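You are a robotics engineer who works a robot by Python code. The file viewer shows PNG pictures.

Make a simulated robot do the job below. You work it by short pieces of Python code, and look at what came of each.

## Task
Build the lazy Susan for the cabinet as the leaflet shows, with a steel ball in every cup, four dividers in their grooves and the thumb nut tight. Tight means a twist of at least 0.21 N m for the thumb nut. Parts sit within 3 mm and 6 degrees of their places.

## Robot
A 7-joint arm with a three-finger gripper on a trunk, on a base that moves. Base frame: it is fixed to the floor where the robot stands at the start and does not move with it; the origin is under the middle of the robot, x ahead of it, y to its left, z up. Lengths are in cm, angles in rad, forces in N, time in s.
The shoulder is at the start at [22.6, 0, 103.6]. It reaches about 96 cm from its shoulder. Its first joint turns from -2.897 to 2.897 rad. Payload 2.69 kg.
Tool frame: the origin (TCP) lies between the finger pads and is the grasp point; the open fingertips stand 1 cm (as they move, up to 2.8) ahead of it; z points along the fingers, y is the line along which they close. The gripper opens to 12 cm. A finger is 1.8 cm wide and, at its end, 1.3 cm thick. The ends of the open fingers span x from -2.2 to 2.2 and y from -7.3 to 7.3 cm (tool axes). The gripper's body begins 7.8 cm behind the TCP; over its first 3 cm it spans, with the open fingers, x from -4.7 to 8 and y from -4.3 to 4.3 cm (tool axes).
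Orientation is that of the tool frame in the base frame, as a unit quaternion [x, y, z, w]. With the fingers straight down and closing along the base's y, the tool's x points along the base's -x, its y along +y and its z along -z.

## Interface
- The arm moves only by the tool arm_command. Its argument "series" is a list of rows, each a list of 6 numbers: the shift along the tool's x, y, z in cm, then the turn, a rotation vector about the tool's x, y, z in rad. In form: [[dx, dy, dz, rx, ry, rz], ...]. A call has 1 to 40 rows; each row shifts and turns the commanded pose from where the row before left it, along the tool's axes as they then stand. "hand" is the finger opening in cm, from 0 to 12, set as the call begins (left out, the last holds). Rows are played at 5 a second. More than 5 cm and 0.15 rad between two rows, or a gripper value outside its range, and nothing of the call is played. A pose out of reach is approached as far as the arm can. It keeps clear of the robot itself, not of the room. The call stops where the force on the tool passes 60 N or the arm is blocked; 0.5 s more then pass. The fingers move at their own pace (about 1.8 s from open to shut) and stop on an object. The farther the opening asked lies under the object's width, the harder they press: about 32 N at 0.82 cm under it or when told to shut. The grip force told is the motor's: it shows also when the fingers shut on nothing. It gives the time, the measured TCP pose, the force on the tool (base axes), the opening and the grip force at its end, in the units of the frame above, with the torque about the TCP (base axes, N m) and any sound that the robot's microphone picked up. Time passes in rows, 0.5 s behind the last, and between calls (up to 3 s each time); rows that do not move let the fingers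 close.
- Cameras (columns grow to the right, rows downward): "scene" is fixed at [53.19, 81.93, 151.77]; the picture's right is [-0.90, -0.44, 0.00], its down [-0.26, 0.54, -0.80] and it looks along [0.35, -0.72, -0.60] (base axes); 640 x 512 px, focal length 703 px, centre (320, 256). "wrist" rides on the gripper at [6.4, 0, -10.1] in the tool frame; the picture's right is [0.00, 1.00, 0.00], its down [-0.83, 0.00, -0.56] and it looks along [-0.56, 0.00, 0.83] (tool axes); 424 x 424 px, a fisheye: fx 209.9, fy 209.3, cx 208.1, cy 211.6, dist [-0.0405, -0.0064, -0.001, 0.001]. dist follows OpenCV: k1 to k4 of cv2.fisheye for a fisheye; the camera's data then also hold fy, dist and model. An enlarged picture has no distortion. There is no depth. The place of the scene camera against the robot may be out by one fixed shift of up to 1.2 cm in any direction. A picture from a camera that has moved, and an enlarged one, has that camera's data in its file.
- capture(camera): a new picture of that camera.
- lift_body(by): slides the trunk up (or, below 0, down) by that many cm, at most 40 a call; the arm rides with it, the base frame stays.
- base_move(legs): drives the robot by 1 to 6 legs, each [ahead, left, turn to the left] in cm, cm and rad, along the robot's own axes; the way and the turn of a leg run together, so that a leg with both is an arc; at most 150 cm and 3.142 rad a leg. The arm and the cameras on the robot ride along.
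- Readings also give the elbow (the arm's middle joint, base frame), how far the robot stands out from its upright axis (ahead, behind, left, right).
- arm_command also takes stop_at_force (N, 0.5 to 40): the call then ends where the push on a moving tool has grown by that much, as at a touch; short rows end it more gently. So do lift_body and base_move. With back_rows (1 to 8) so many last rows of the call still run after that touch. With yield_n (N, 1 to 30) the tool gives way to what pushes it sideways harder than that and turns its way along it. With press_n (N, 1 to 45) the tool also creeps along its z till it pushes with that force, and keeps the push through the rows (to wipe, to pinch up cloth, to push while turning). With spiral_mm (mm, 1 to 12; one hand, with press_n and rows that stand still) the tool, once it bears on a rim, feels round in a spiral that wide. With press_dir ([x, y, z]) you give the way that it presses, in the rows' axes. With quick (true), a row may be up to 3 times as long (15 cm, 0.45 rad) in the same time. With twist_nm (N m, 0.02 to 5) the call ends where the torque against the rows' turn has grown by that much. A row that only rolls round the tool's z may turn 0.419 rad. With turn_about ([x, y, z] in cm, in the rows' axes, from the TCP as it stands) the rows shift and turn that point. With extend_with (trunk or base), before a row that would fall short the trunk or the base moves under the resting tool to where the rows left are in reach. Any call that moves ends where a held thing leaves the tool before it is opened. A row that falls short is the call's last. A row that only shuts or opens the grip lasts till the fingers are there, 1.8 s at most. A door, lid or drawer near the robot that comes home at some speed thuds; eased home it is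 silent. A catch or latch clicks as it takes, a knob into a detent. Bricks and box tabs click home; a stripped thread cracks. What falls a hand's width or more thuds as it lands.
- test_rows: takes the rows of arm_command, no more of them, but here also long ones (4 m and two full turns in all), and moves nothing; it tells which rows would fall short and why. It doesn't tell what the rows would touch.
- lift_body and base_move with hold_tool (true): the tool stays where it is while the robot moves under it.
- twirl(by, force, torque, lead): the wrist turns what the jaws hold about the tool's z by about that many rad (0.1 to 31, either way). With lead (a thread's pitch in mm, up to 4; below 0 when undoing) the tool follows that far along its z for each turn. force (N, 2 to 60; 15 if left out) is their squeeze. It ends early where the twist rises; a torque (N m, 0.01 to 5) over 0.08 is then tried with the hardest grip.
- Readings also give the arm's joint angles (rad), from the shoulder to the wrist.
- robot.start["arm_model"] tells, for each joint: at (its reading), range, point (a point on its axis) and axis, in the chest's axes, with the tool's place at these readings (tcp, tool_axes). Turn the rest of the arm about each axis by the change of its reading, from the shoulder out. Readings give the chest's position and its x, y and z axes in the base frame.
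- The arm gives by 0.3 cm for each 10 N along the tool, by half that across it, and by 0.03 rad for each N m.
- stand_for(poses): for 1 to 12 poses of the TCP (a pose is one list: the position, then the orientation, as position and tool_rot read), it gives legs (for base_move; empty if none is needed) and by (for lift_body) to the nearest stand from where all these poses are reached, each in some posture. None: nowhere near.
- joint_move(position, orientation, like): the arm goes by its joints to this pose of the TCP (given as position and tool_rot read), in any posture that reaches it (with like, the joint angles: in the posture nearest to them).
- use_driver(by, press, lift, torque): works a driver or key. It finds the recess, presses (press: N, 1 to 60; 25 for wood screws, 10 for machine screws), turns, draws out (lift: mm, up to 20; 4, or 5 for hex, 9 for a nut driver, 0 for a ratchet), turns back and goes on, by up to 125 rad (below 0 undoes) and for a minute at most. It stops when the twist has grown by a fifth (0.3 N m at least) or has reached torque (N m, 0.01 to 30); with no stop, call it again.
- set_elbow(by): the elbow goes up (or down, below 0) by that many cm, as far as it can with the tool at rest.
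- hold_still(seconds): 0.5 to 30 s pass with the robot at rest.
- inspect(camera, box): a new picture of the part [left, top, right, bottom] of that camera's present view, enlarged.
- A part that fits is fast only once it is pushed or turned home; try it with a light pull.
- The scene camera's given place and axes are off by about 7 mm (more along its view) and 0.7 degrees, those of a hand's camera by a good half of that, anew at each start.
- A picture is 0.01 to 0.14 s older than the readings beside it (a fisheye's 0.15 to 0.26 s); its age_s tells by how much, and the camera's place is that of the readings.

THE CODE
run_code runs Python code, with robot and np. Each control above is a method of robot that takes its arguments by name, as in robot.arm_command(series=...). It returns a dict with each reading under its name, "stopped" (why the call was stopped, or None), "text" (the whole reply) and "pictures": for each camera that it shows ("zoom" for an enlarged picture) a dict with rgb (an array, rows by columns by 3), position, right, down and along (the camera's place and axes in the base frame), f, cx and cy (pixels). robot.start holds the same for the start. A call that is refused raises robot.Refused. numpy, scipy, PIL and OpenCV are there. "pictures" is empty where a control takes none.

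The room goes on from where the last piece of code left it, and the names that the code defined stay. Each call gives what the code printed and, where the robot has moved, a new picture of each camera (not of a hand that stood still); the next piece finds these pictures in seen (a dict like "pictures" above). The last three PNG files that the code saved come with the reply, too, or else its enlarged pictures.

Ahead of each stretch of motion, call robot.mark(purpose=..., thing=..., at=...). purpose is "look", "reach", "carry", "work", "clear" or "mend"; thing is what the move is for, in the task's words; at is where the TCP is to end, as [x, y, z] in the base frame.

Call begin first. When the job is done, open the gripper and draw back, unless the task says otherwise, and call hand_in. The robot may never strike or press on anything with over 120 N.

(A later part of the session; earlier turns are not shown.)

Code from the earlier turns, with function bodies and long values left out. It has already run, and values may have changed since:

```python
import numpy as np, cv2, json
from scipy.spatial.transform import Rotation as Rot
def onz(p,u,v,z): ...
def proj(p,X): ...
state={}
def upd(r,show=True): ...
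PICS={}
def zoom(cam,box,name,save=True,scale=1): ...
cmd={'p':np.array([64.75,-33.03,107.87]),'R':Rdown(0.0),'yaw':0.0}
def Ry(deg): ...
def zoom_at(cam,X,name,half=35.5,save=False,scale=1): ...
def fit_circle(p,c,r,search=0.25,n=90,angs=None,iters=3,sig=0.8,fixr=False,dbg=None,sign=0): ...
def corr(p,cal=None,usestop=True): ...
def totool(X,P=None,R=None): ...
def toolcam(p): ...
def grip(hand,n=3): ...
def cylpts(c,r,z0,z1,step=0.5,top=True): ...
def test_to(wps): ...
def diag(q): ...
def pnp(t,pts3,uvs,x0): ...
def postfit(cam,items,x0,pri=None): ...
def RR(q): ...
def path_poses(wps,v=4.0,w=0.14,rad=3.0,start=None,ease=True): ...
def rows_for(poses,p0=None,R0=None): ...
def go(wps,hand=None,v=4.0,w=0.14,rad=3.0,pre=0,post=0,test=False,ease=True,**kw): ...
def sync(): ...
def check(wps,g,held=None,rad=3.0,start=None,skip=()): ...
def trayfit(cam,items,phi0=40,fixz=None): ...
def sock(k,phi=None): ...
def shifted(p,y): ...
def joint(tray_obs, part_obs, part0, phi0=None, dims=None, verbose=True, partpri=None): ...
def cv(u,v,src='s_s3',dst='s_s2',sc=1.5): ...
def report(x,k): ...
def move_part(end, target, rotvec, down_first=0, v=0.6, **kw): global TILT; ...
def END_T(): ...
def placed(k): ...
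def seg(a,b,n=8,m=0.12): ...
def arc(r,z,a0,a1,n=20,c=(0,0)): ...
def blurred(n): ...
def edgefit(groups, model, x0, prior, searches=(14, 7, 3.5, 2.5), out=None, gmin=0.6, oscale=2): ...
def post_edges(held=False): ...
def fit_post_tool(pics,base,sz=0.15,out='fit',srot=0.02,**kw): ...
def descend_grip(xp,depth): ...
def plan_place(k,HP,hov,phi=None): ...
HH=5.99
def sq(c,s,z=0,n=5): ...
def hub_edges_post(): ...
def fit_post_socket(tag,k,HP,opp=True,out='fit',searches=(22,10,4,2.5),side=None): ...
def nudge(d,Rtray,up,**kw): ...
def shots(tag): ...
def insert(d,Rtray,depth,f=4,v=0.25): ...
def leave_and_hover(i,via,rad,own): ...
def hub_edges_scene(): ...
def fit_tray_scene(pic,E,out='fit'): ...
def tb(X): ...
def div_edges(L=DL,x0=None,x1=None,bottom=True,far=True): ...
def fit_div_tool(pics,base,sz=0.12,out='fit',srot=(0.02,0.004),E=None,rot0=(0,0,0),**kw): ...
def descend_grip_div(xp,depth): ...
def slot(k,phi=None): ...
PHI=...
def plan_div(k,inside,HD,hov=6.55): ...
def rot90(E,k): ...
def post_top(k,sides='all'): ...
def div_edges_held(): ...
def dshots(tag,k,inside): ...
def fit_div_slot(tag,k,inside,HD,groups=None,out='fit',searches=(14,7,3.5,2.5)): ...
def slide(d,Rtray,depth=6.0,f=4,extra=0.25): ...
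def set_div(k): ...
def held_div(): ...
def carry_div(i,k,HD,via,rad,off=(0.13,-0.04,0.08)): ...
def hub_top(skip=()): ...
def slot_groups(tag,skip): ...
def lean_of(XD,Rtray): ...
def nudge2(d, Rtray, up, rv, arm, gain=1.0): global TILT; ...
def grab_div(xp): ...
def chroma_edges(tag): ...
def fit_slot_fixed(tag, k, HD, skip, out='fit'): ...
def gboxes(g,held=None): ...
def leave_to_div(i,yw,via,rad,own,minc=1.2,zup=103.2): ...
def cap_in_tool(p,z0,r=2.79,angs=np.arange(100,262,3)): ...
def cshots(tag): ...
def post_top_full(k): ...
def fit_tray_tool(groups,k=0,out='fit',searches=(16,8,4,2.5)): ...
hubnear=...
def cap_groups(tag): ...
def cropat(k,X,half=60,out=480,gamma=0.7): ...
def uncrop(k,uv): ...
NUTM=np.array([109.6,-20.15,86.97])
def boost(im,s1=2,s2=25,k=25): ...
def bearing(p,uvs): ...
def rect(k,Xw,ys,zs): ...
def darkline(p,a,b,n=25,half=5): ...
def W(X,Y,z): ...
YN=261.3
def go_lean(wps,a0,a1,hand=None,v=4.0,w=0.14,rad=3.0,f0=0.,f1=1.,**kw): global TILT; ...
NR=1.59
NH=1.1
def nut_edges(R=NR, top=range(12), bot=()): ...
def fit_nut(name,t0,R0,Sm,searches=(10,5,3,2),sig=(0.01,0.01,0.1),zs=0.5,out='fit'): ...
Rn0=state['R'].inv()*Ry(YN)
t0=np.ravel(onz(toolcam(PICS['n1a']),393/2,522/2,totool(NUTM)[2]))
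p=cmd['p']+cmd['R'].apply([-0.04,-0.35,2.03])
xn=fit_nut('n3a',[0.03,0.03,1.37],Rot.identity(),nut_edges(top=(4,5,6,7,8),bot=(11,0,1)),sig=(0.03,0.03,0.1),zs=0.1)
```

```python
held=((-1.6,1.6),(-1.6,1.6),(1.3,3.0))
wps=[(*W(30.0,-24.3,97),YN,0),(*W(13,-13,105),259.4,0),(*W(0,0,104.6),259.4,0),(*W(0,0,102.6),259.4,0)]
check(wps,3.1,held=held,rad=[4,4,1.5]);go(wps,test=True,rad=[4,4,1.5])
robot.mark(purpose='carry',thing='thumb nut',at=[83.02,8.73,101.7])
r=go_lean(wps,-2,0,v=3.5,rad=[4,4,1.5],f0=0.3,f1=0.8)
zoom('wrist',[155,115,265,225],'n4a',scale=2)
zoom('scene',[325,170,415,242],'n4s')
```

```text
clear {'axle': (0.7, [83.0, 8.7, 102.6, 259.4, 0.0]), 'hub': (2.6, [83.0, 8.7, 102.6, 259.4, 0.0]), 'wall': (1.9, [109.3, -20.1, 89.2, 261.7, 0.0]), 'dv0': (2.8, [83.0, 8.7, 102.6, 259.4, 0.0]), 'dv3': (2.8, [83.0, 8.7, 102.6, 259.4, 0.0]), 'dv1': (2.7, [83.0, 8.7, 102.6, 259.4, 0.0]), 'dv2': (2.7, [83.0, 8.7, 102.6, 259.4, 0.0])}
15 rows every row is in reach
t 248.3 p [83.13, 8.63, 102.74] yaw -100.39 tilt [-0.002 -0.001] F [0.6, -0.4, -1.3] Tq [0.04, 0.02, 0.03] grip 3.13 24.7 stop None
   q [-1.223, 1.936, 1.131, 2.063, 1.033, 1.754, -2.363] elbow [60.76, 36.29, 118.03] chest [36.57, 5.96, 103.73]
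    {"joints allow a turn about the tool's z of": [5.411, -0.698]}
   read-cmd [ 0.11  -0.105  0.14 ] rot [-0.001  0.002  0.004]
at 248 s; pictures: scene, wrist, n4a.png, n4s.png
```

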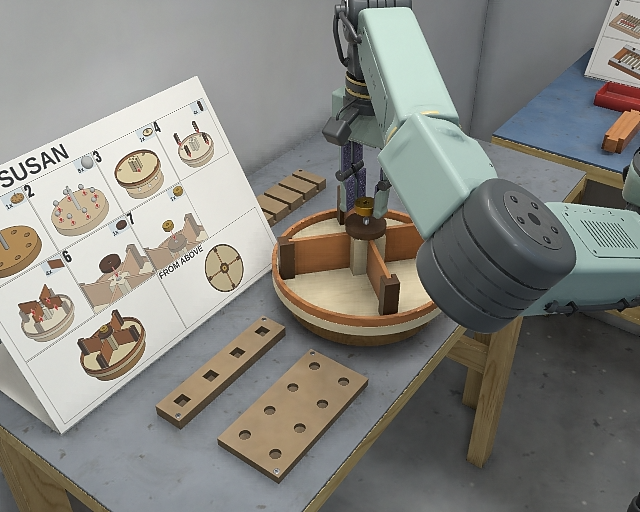

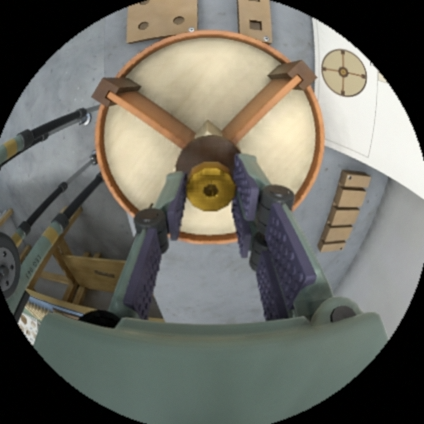

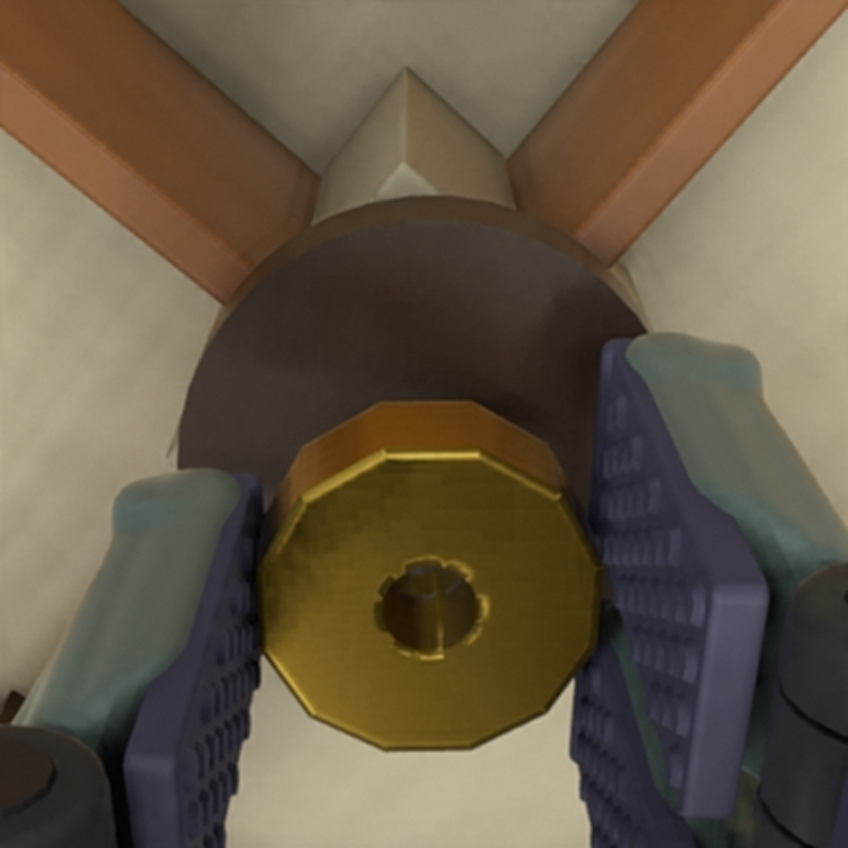

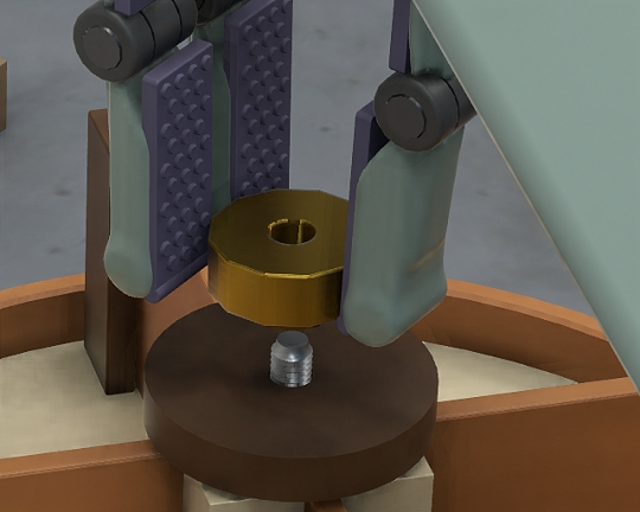

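```python
def circ(r,z,angs):
    a=np.radians(angs);return np.stack([r*np.cos(a),r*np.sin(a),np.full(len(a),z),-np.sin(a),np.cos(a),0*a],1)
def nshots(tag):
    zoom('wrist',[155,115,265,225],tag+'a',save=False)
    zoom_at('wrist',sock(0)+[0,0,6],tag+'e');zoom_at('wrist',sock(1)+[0,0,6],tag+'d')
hh=abs(hubnear[:,0]).max();print(hh,HH)
def n_groups(tag):
    cam=cmd['yaw']-180-PHI
    hubc=np.vstack([seg((hh,hh,0),(hh,hh,HH),6),seg((hh,hh,0),(hh,0.5,0),5),seg((hh,hh,0),(0.5,hh,0),5)])
    capc=np.vstack([circ(2.79,HH+0.08,cam+np.arange(-35,36,5)),circ(2.79,HH+1.08,cam+np.arange(-30,31,5))])
    return [(tag+'a','tray',np.vstack([hubc,capc])),(tag+'e','tray',post_top_full(0)),(tag+'d','tray',post_top_full(1))]
nshots('n4')
xt,Rtr=fit_tray_tool(n_groups('n4'))
xn=fit_nut('n4a',[0.03,0.03,1.37],Rot.identity(),nut_edges(top=(3,4,5,6,7,8,9),bot=(11,0,1)),sig=(0.03,0.03,0.1),zs=0.1,out='fit2')
```

```text
2.17 5.99
edges 91 of 92 median res 0.35
hub top in tool [-0.122  0.068  5.712  0.002  0.001 -0.009] [0.006 0.013 0.028 0.002 0.003 0.001] from readings [ 0.092 -0.12   5.716]
edges 45 of 50 median res 0.25
nut in tool [ 0.118  0.017  1.217  0.017 -0.005 -0.012] [0.022 0.016 0.038 0.024 0.025 0.03 ]
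at 248 s; pictures: fit.png, fit2.png
```

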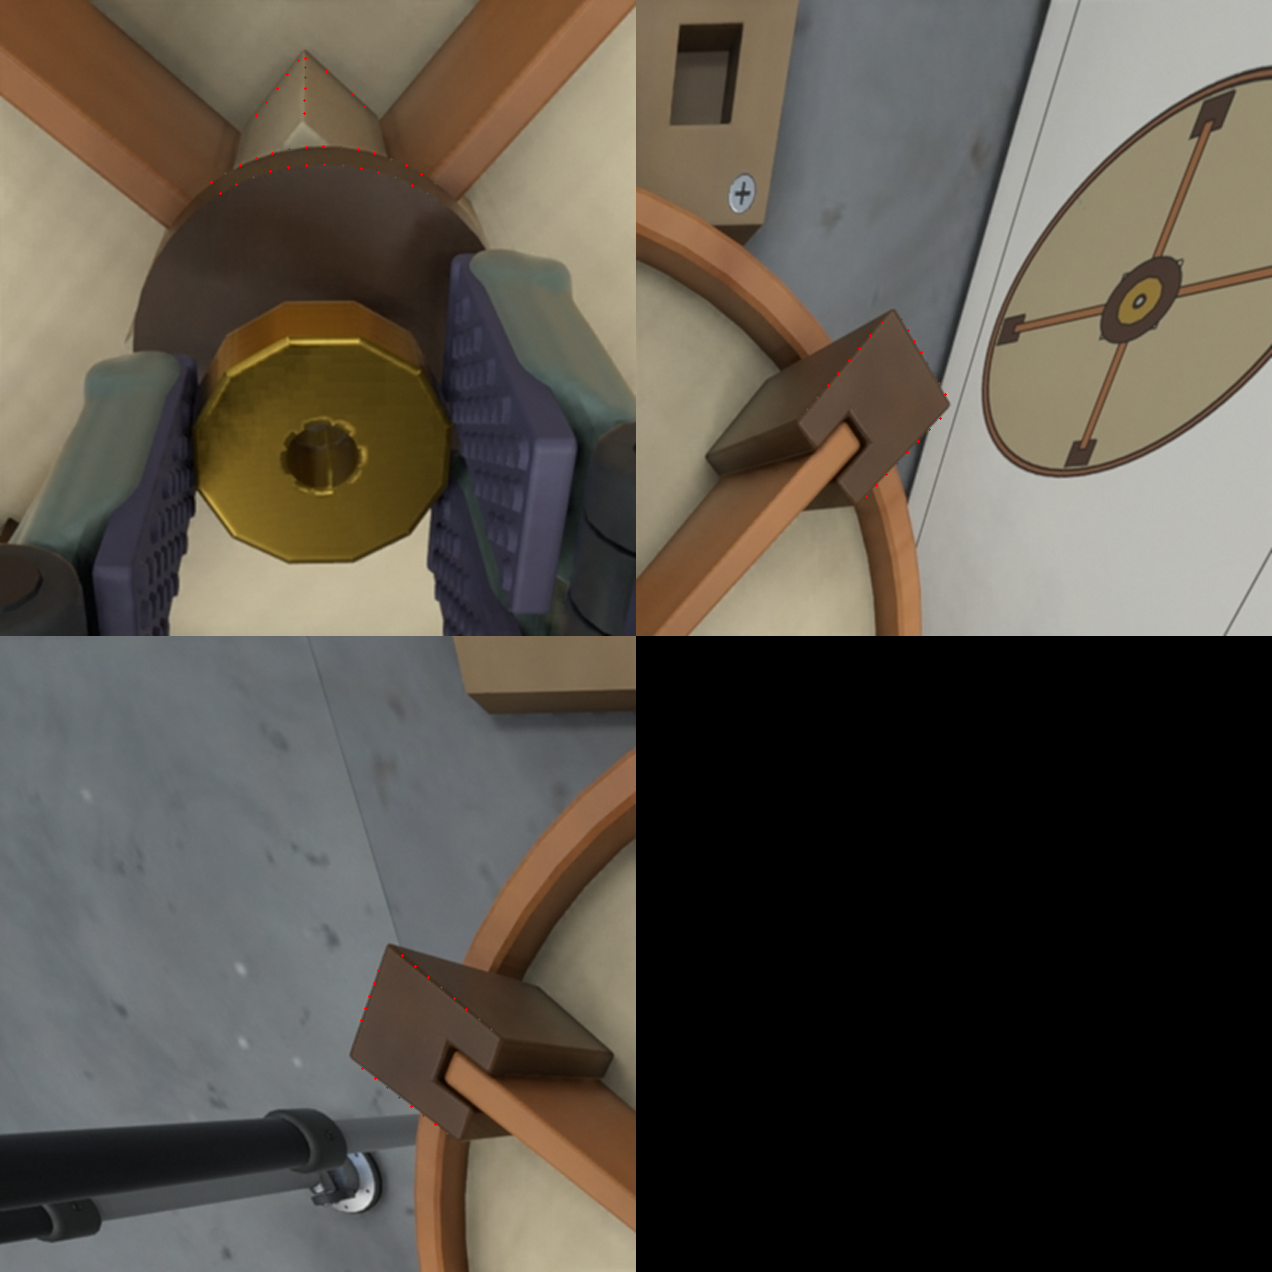

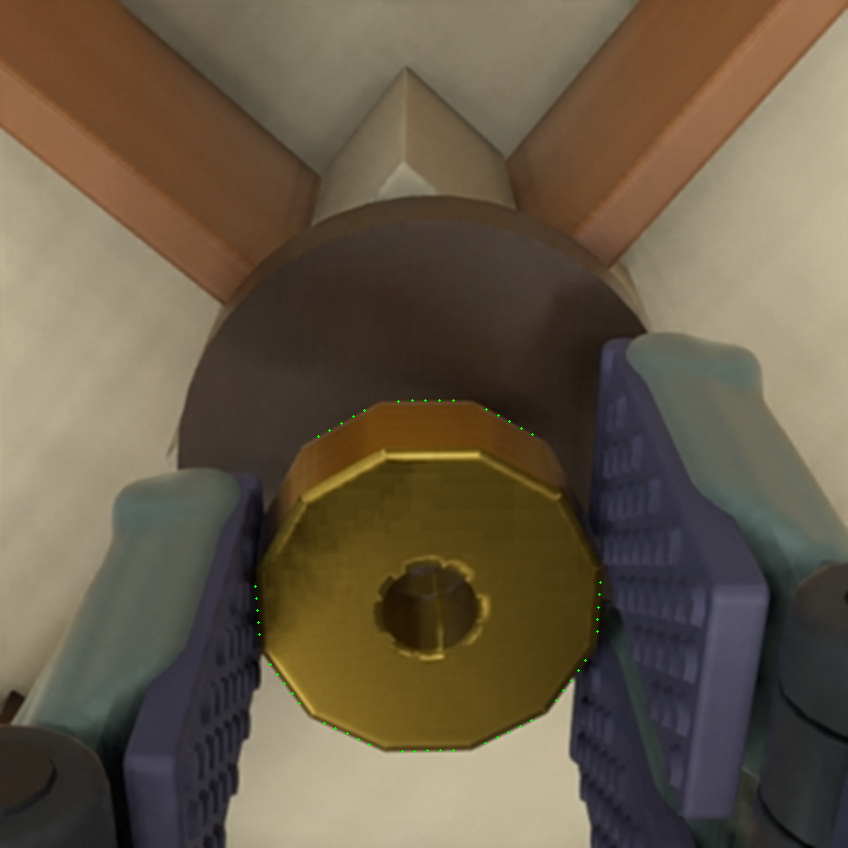

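```python
tb3=toolcam(PICS['b3a'])
for z in (0.55,0.65):
    print('tip in b3',fit_circle(tb3,[0,0,z],0.3,search=0.12,sign=-1))
print('cap top b3',fit_circle(tb3,[0,0,1.47],2.79,search=0.15,angs=np.r_[np.arange(-60,61,3),np.arange(120,241,3)]))
print('cap top b3 near half',fit_circle(tb3,[-0.02,0,1.47],2.79,search=0.08,angs=np.arange(-70,71,3),fixr=True))
print('cap bot b3',fit_circle(tb3,[-0.02,0,2.47],2.79,search=0.08,angs=np.arange(-45,46,3),fixr=True))
def capfit(tag,zh):
    t=toolcam(PICS[tag+'a'])
    a=fit_circle(t,[xt[0],xt[1],zh-1.08],2.79,search=0.1,angs=np.r_[np.arange(-85,-55,2),np.arange(-35,36,3)],fixr=True)
    b=fit_circle(t,[xt[0],xt[1],zh-0.08],2.79,search=0.1,angs=np.arange(-45,46,3),fixr=True)
    print('cap top',a,'cap bottom',b);return a[0],b[0]
ca,cb=capfit('n4',xt[2])
ps=corr(PICS['n4s']);d=[]
tipc=onz(ps,292,341,98.9);print('tip scene',tipc,fit_circle(ps,tipc,0.3,search=0.1,dbg=d))
capc=fit_circle(ps,tipc-[0,0,0.85],2.79,search=0.2,angs=np.arange(20,220,4),dbg=d);print('cap scene',capc)
zoom('scene',[348,192,386,222],'n4z',scale=1.8)
```

```text
tip in b3 (array([0.031, 0.019, 0.55 ]), np.float64(0.2965904200018858), 0.0021832179479703007)
tip in b3 (array([-0.028,  0.021,  0.65 ]), np.float64(0.29940905877351703), 0.0022948491123603865)
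cap top b3 (array([-0.05,  0.04,  1.47]), np.float64(2.801465009923191), 0.00464871423816593)
cap top b3 near half (array([-0.038,  0.031,  1.47 ]), 2.79, 0.005700806176580198)
cap bot b3 (array([-0.041,  0.036,  2.47 ]), 2.79, 0.002592881898412447)
cap top (array([-0.124,  0.077,  4.632]), 2.79, 0.0044584723444791585) cap bottom (array([-0.123,  0.082,  5.632]), 2.79, 0.004304768871334463)
tip scene [83.023  8.746 98.9  ] (array([83.037,  8.691, 98.9  ]), np.float64(0.2973214253946079), 0.005433377047188492)
cap scene (array([83.065,  8.604, 98.05 ]), np.float64(2.8011718489529445), 0.006135608951123084)
at 248 s; pictures: n4z.png
```

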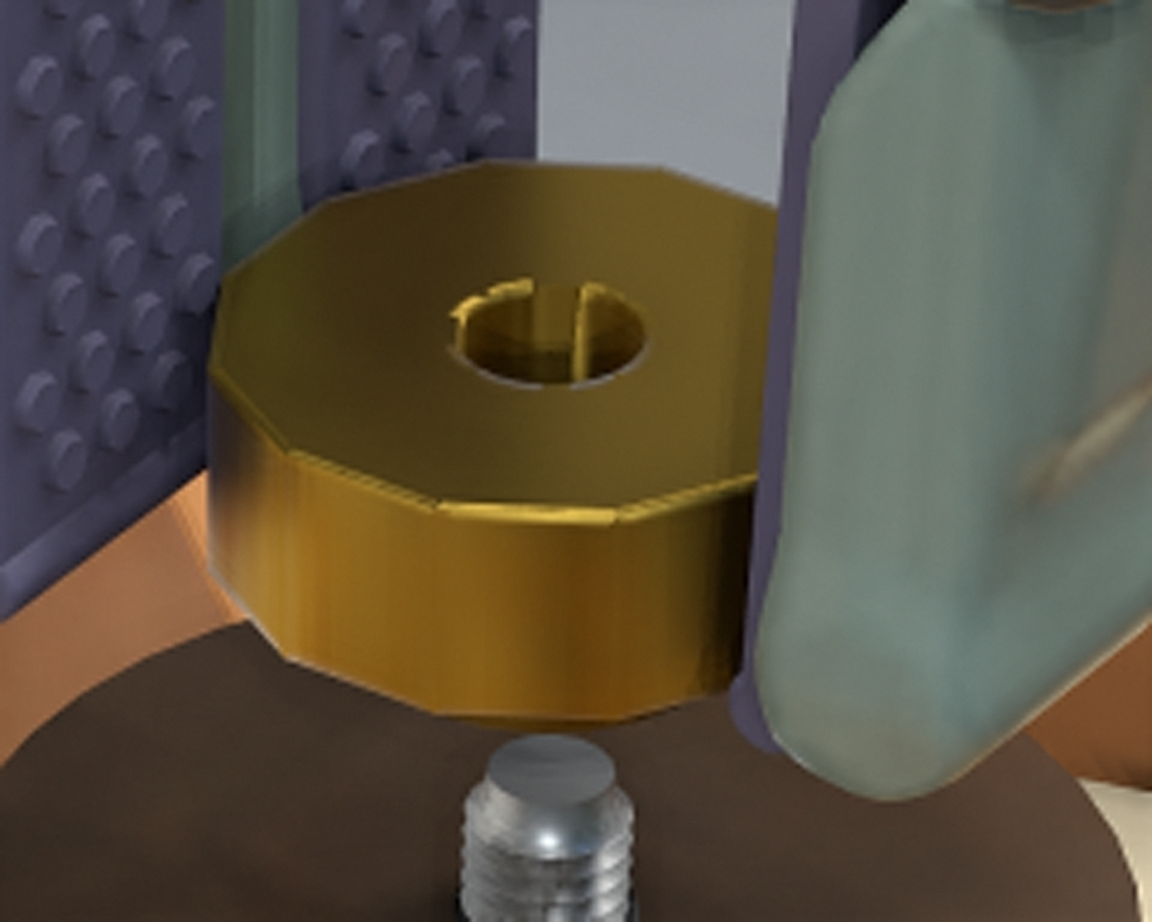

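```python
def scene_in_tool(name,tip_tool,tipuv=None):
    p=corr(PICS[name]);Ri=cmd['R'].inv();tipb=np.array([83.037,8.691,98.9])
    q=dict(p);q.update(position=Ri.apply(p['position']-tipb)+tip_tool,right=Ri.apply(p['right']),down=Ri.apply(p['down']),along=Ri.apply(p['along']));return q
tipt=np.array([-0.124,0.07,3.83])
qs=scene_in_tool('n4z',tipt);print(proj(qs,tipt)*1.8)
tw=toolcam(PICS['n4a'])
def model(x): return {'n4a':tw,'n4z':qs},{'nut':(Rot.from_rotvec(x[3:6]),x[:3])}
for R_ in (1.59,1.6,1.61):
    g=[('n4a','nut',nut_edges(R_,top=(4,5,6,7,8),bot=(11,0,1))),('n4z','nut',nut_edges(R_,top=(4,5,6,7,2,3),bot=(11,0,1,2)))]
    x0=np.array([0.07,0.02,1.3,0,0,0])
    x,sd=edgefit(g,model,x0,lambda x:(x-x0)/[.3,.3,.3,.05,.05,.1],searches=(10,6,4,3),out='fit',oscale=1.4);print(R_,x,sd)
```

```text
[[551.266 769.501]]
edges 81 of 90 median res 0.50
1.59 [ 0.076  0.07   1.338  0.054 -0.009  0.003] [0.011 0.009 0.009 0.007 0.004 0.018]
edges 81 of 90 median res 0.43
1.6 [ 0.066  0.065  1.339  0.056 -0.006  0.009] [0.01  0.009 0.009 0.007 0.004 0.017]
edges 80 of 90 median res 0.35
1.61 [ 0.059  0.055  1.339  0.056 -0.002  0.008] [0.01  0.008 0.009 0.007 0.005 0.017]
at 248 s; pictures: fit.png
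```

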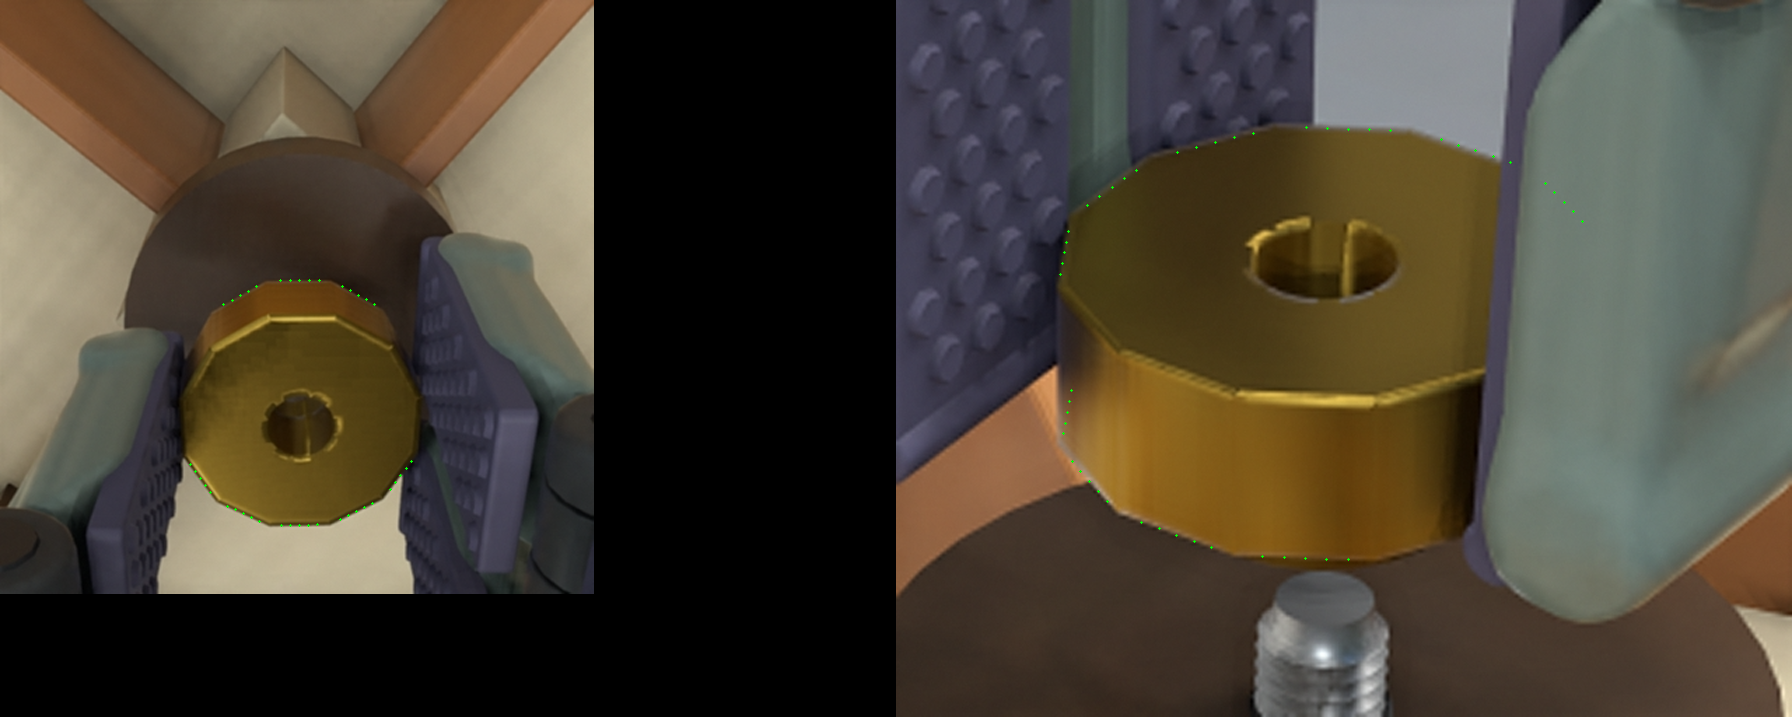

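```python
LEAN=-2.5
NB=np.array([0.06,-0.025,2.89])
tipw=cmd['p']+cmd['R'].apply(tipt)
R1=Ry(259.4)*Rot.from_euler('x',LEAN,degrees=True)
p=tipw+[0,0,0.3]-R1.apply(NB);print(tipw,p,p-cmd['p'])
r=go_lean([(*p,259.4,0)],0,LEAN,v=0.3)
nshots('n5');xt,Rtr=fit_tray_tool(n_groups('n5'))
zoom('scene',[348,195,386,225],'n5z',scale=1.5)
```

```text
[83.066  8.6   98.77 ] [ 82.956   8.56  101.958] [-0.064 -0.175 -0.642]
t 249.5 p [83.08, 8.62, 102.16] yaw -100.39 tilt [ 0.038 -0.008] F [-0.5, 0.0, -0.7] Tq [0.02, -0.03, -0.01] grip 3.13 25.2 stop None
   q [-1.237, 1.916, 1.117, 2.1, 1.066, 1.73, -2.377] elbow [60.78, 36.29, 116.92] chest [36.56, 6.08, 103.55]
    {"joints allow a turn about the tool's z of": [5.411, -0.698]}
   read-cmd [0.124 0.06  0.202] rot [0.    0.005 0.004]
edges 91 of 92 median res 0.24
hub top in tool [-0.025 -0.204  5.035 -0.002  0.001 -0.008] [0.006 0.012 0.027 0.002 0.003 0.001] from readings [ 0.106 -0.277  5.129]
at 249 s; pictures: scene, wrist, fit.png, n5z.png
```

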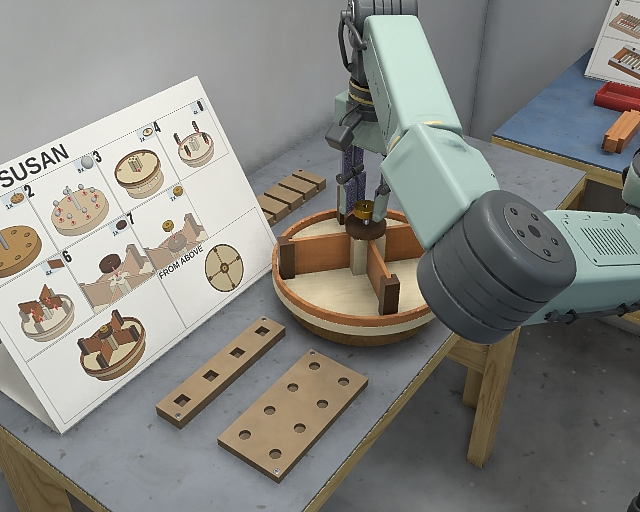

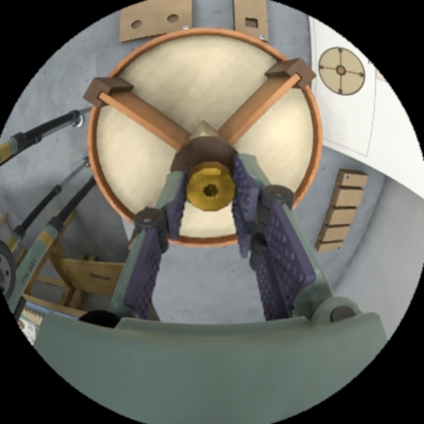

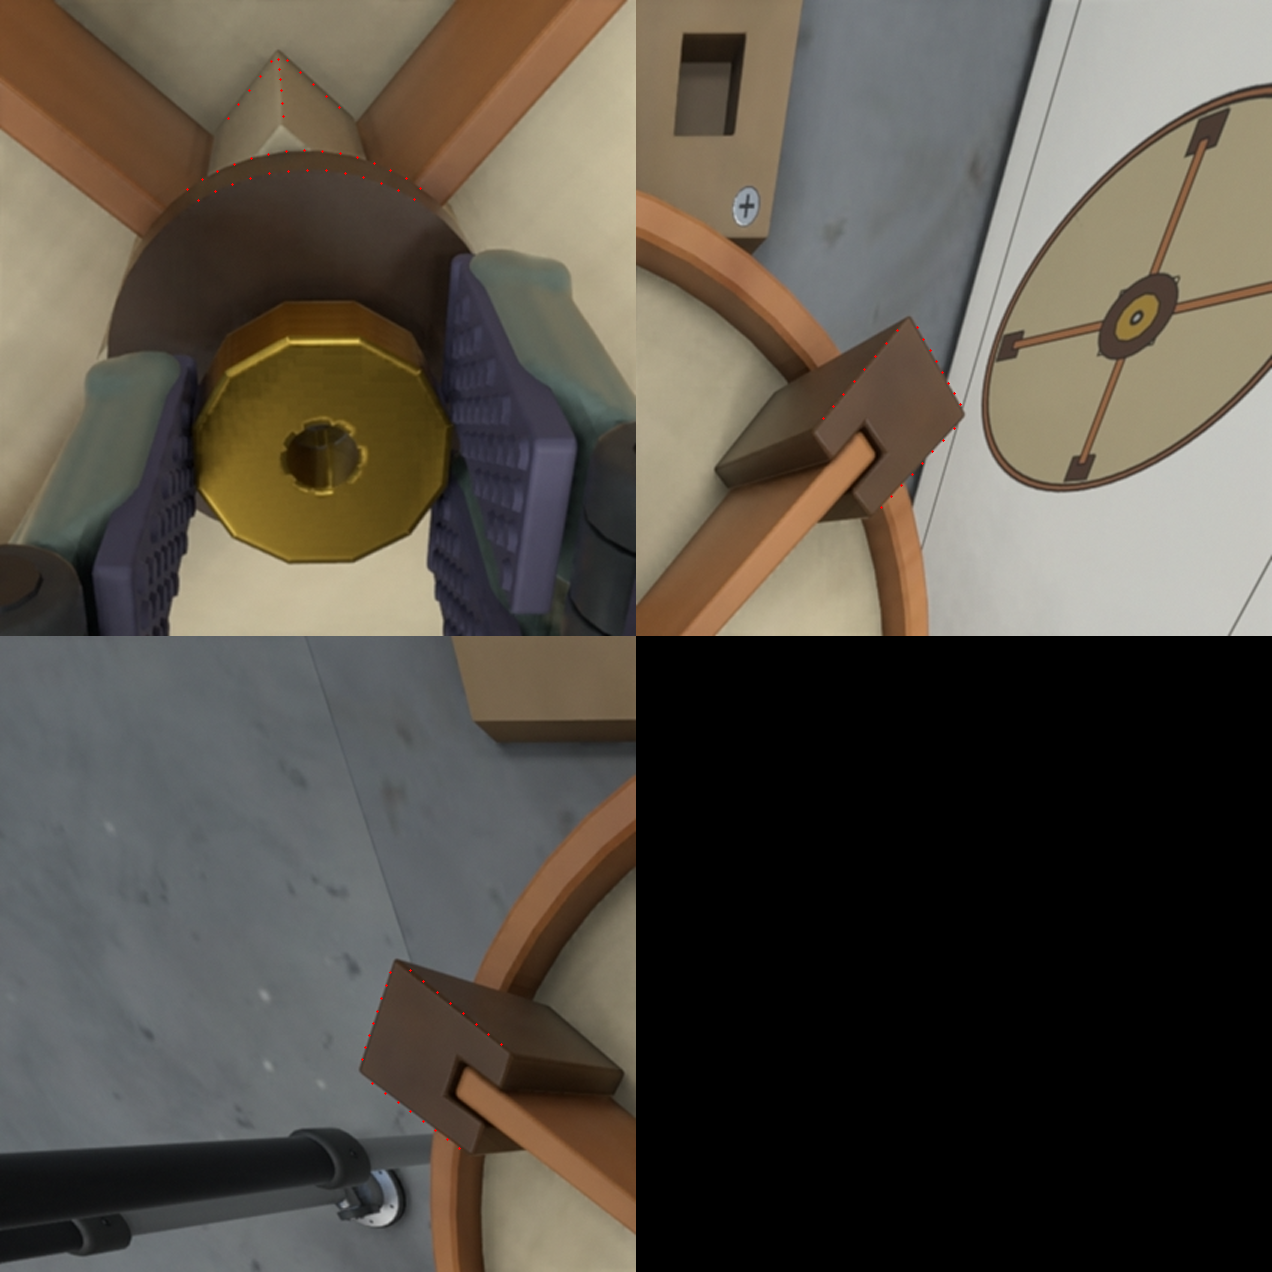

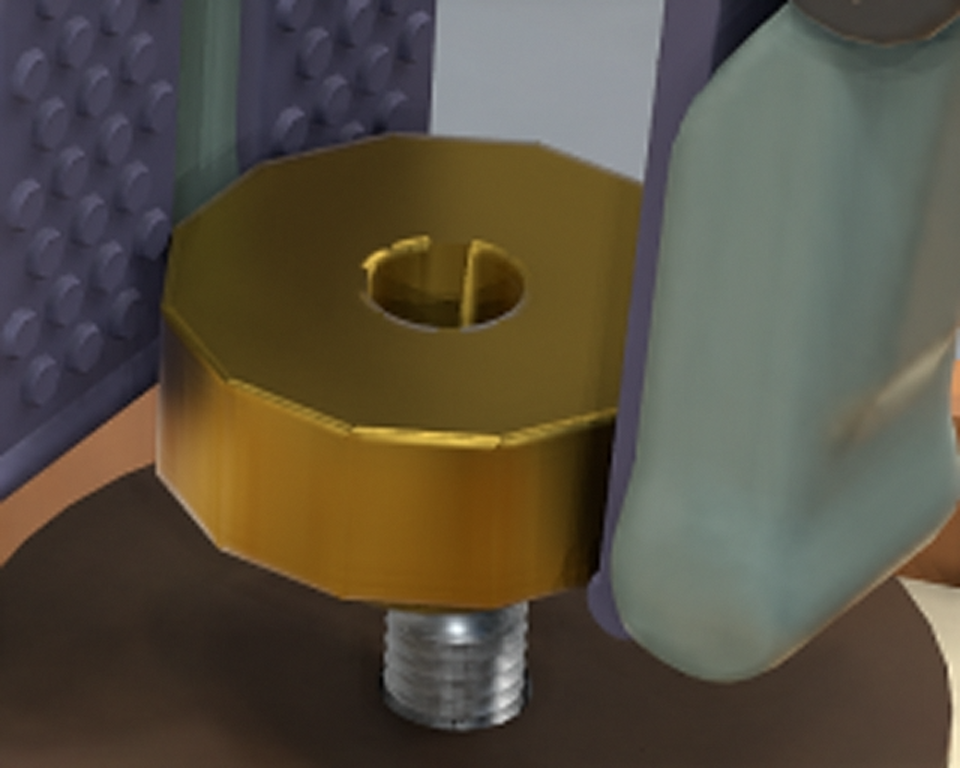

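```python
def nut_vs_axle(tag,x0,out='fit2'):
    tipt=xt[:3]+Rtr.apply([0,0,1.88])
    p=corr(PICS[tag+'z']);Ri=(Rtr*Rot.from_euler('z',PHI-0.45,degrees=True).inv());tipb=np.array([83.037,8.691,98.9])
    q=dict(p);q.update(position=Ri.apply(p['position']-tipb)+tipt,right=Ri.apply(p['right']),down=Ri.apply(p['down']),along=Ri.apply(p['along']))
    tw=toolcam(PICS[tag+'a'])
    def model(x): return {tag+'a':tw,tag+'z':q},{'nut':(Rot.from_rotvec(x[3:6]),x[:3])}
    g=[(tag+'a','nut',nut_edges(1.605,top=(4,5,6,7,8),bot=(11,0,1))),(tag+'z','nut',nut_edges(1.605,top=(4,5,6,3),bot=(11,0,1)))]
    x,sd=edgefit(g,model,x0,lambda x:(x-x0)/[.3,.3,.3,.05,.05,.1],searches=(10,6,4,3),out=out,oscale=1.3)
    B=x[:3]+Rot.from_rotvec(x[3:]).apply([0,0,1.55]);up=Rtr.apply([0,0,1])
    d=tipt-B;lat=d-up*(d@up)
    print('nut',x,'bottom',B,'tip',tipt,'lateral',lat,'gap',-d@up,'tilt',np.cross(-up,Rot.from_rotvec(x[3:]).apply([0,0,1])))
    return x,lat,-d@up
xn,lat,gap=nut_vs_axle('n5',np.array([0.06,0.05,1.34,0.05,0,0]))
p=cmd['p']+cmd['R'].apply(lat);p[2]=cmd['p'][2]-(gap-0.1)
if np.linalg.norm(lat)<0.22 and 0.1<gap<0.4:
    r=go([(*p,259.4,0)],v=0.2)
    nshots('n6');xt,Rtr=fit_tray_tool(n_groups('n6'),out=None)
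    zoom('scene',[348,195,386,225],'n6z',save=False)
    xn,lat,gap=nut_vs_axle('n6',xn)
```

```text
edges 73 of 75 median res 0.27
nut [ 0.078  0.022  1.28   0.038 -0.002 -0.012] bottom [ 0.076 -0.037  2.829] tip [-0.028 -0.135  3.156] lateral [-0.104 -0.086 -0.003] gap 0.33042450724813077 tilt [ 0.001 -0.004 -0.   ]
t 250.3 p [82.92, 8.55, 101.72] yaw -100.39 tilt [ 0.039 -0.009] F [-0.2, 0.1, -1.2] Tq [-0.02, 0.02, -0.02] grip 3.13 25.6 stop None
   q [-1.239, 1.913, 1.121, 2.11, 1.07, 1.723, -2.384] elbow [60.53, 36.5, 116.69] chest [36.56, 6.08, 103.55]
    {"joints allow a turn about the tool's z of": [5.411, -0.698]}
   read-cmd [ 0.068  0.077 -0.008] rot [-0.001  0.004  0.004]
edges 92 of 92 median res 0.38
hub top in tool [ 0.091 -0.127  4.762  0.003  0.001 -0.009] [0.006 0.012 0.028 0.002 0.003 0.001] from readings [ 0.21  -0.123  4.695]
edges 73 of 75 median res 0.56
nut [ 0.03  -0.024  1.345  0.016  0.006 -0.035] bottom [ 0.04  -0.048  2.895] tip [ 0.085 -0.046  2.884] lateral [ 0.046  0.002 -0.   ] gap -0.010750752968102397 tilt [-0.027  0.003  0.   ]
at 250 s; pictures: scene, wrist, fit2.png
```

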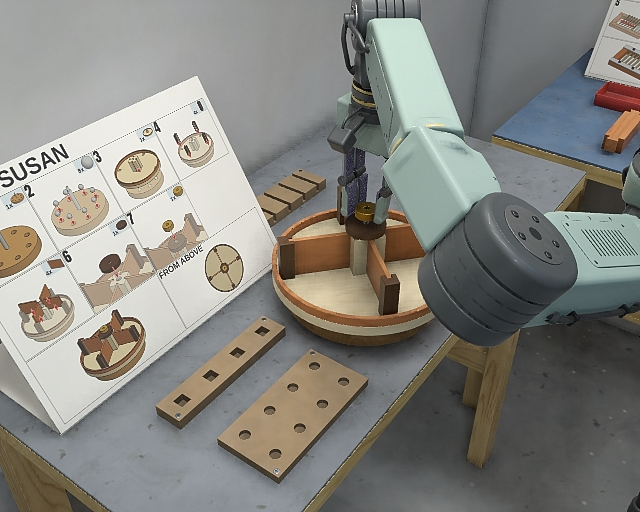

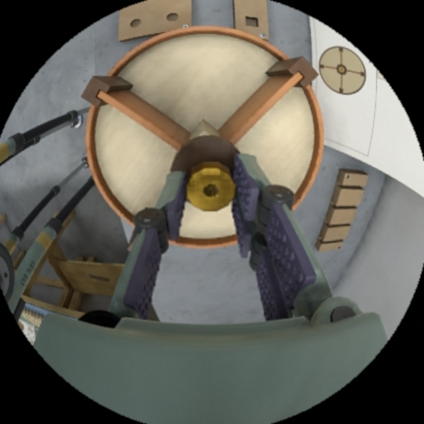

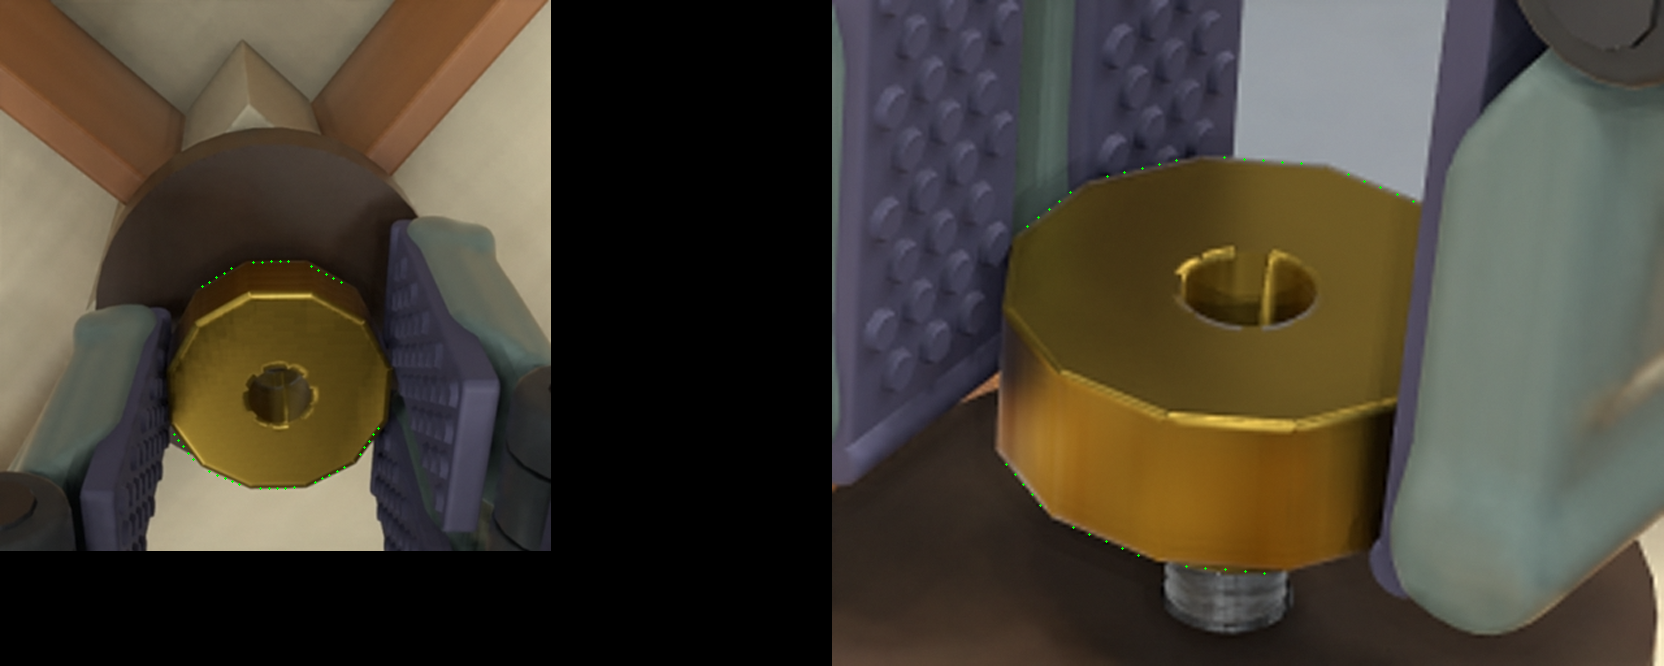

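```python
p=cmd['p'].copy();p[2]-=0.6
r=go([(*p,259.4,0)],v=0.08,stop_at_force=3)
nshots('n7');xt,Rtr=fit_tray_tool(n_groups('n7'),out=None)
zoom('scene',[348,195,386,225],'n7z',save=False)
xn,lat,gap=nut_vs_axle('n7',np.array([0.06,0.02,1.32,0.04,0,0]))
print(cmd['p'])
```

```text
t 251.8 p [83.03, 8.51, 101.49] yaw -100.39 tilt [ 0.038 -0.008] F [-0.2, 1.1, 0.1] Tq [-0.02, 0.0, 0.01] grip 3.13 25.1 stop stopped in row 5: the force on the tool changed by as much as was asked; the commanded pose now lies on the row's line, as far along as the tool got
   q [-1.239, 1.911, 1.126, 2.112, 1.073, 1.721, -2.384] elbow [60.53, 36.5, 116.69] chest [36.56, 6.08, 103.55]
    {"joints allow a turn about the tool's z of": [5.411, -0.698], 'stopped in row 5': "the force on the tool changed by as much as was asked; the commanded pose now lies on the row's line, as far along as the tool got"}
edges 89 of 92 median res 0.41
hub top in tool [ 0.067 -0.097  4.467  0.003  0.001 -0.009] [0.006 0.012 0.027 0.002 0.003 0.001] from readings [ 0.223 -0.222  4.461]
edges 73 of 75 median res 0.28
nut [ 0.079  0.003  1.298  0.016  0.005 -0.028] bottom [ 0.086 -0.022  2.848] tip [ 0.065 -0.019  2.589] lateral [-0.021 -0.008 -0.   ] gap -0.25920382584076407 tilt [-0.026  0.004  0.   ]
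[ 82.852   8.473 101.488]
at 252 s; pictures: scene, wrist, fit2.png
```

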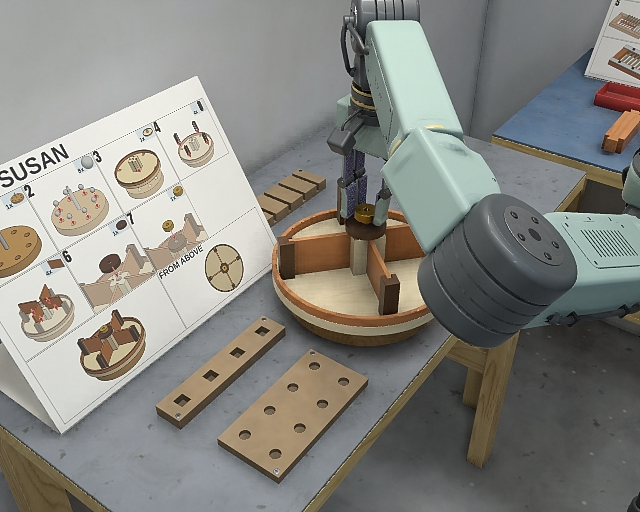

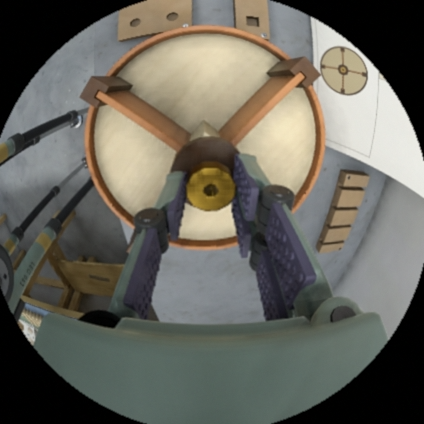

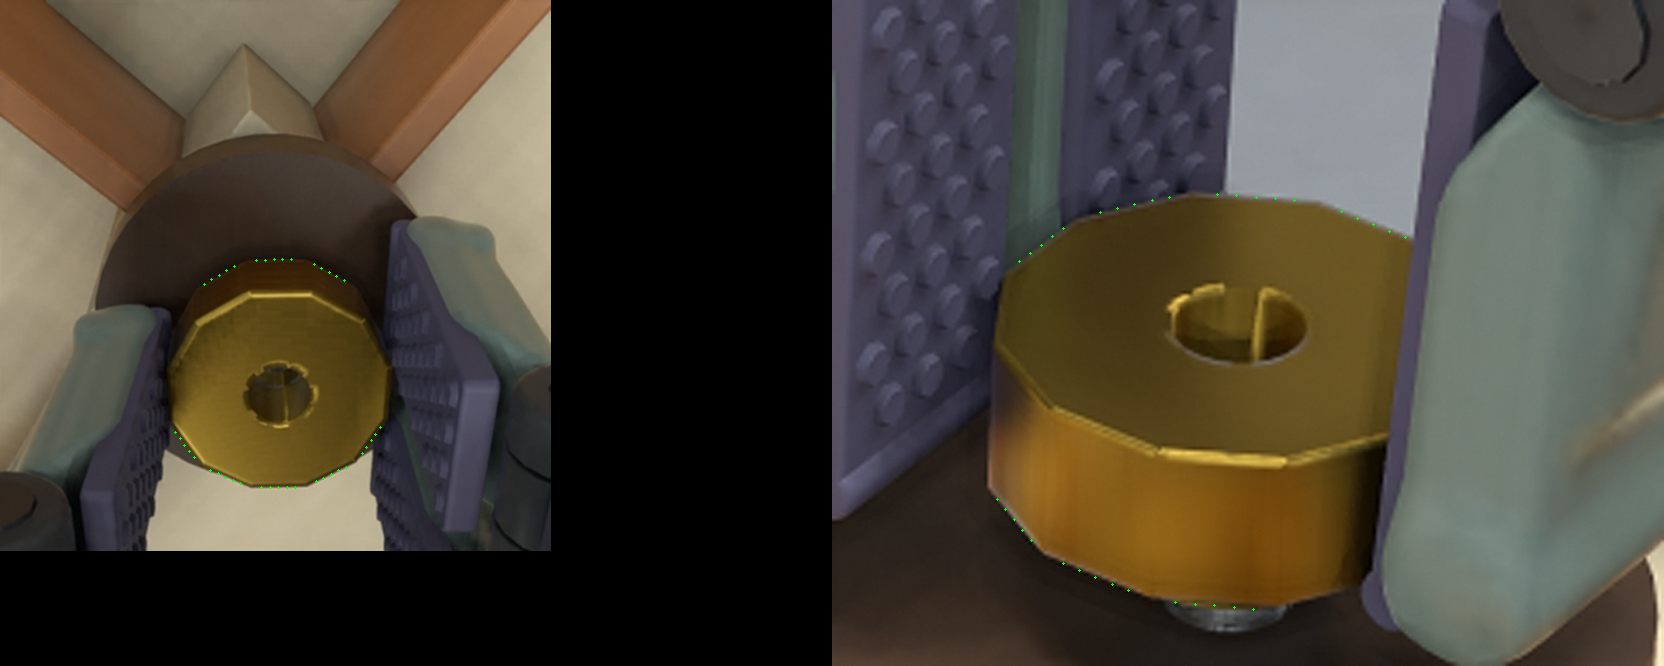

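```python
ax=cmd['R'].inv().apply([0,0,-1.]);print(ax)
steps=[0.06,0.11]+[0.148]*30+[0.11,0.06];print(sum(steps))
rows=[[*(ax*0.125*a/(2*np.pi)),*(ax*a)] for a in steps]
rows=[[round(float(x),5) for x in r_] for r_ in rows]
print(robot.test_rows(series=rows)['text'])
robot.mark(purpose='work',thing='thumb nut',at=[83.03,8.6,101.0])
r=upd(robot.arm_command(series=rows,turn_about=[0.06,-0.02,2.6],press_n=3,twist_nm=0.15))
print(r['text'])
zoom('scene',[348,195,386,225],'n8z',scale=1.5)
zoom('wrist',[155,115,265,225],'n8a',scale=2)
```

```text
[ 0.    -0.044  0.999]
4.779999999999999
every row is in reach
t 259.0 p [83.13, 8.36, 101.44] yaw -14.48 tilt [0.013 0.041] F [2.9, 1.0, 4.0] Tq [-0.19, -0.08, 0.04] grip 3.13 24.3 stop None
   q [-1.058, 1.663, 1.007, 2.096, 1.211, 2.028, 2.255] elbow [66.79, 35.64, 108.71] chest [36.56, 6.09, 103.55]
    {"joints allow a turn about the tool's z of": [0.698, -2.269]}
clock: 259.0
position: [83.13, 8.36, 101.44]
tool_rot: [0.126, 0.992, 0.021, 0.004]
wrist_force: [2.9, 1.0, 4.0]
torque: [-0.19, -0.08, 0.04]
grip_width: 3.13
grip_force: 24.3
joint angles: [-1.058, 1.663, 1.007, 2.096, 1.211, 2.028, 2.255]
elbow: [66.79, 35.64, 108.71]
joints allow a turn about the tool's z of: [0.698, -2.269]
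trunk travel left (down, up): [-61.2, 0.1]
robot x, y, heading: [24.07, 5.81, -0.001]
stands out: [63.9, 30.6, 36.8, 30.6]
chest position: [36.56, 6.09, 103.55]
chest axes: [[1.0, -0.0007, -0.0001], [0.0007, 1.0, -0.0001], [0.0001, 0.0001, 1.0]]
at 259 s; pictures: scene, wrist, n8z.png, n8a.png
```

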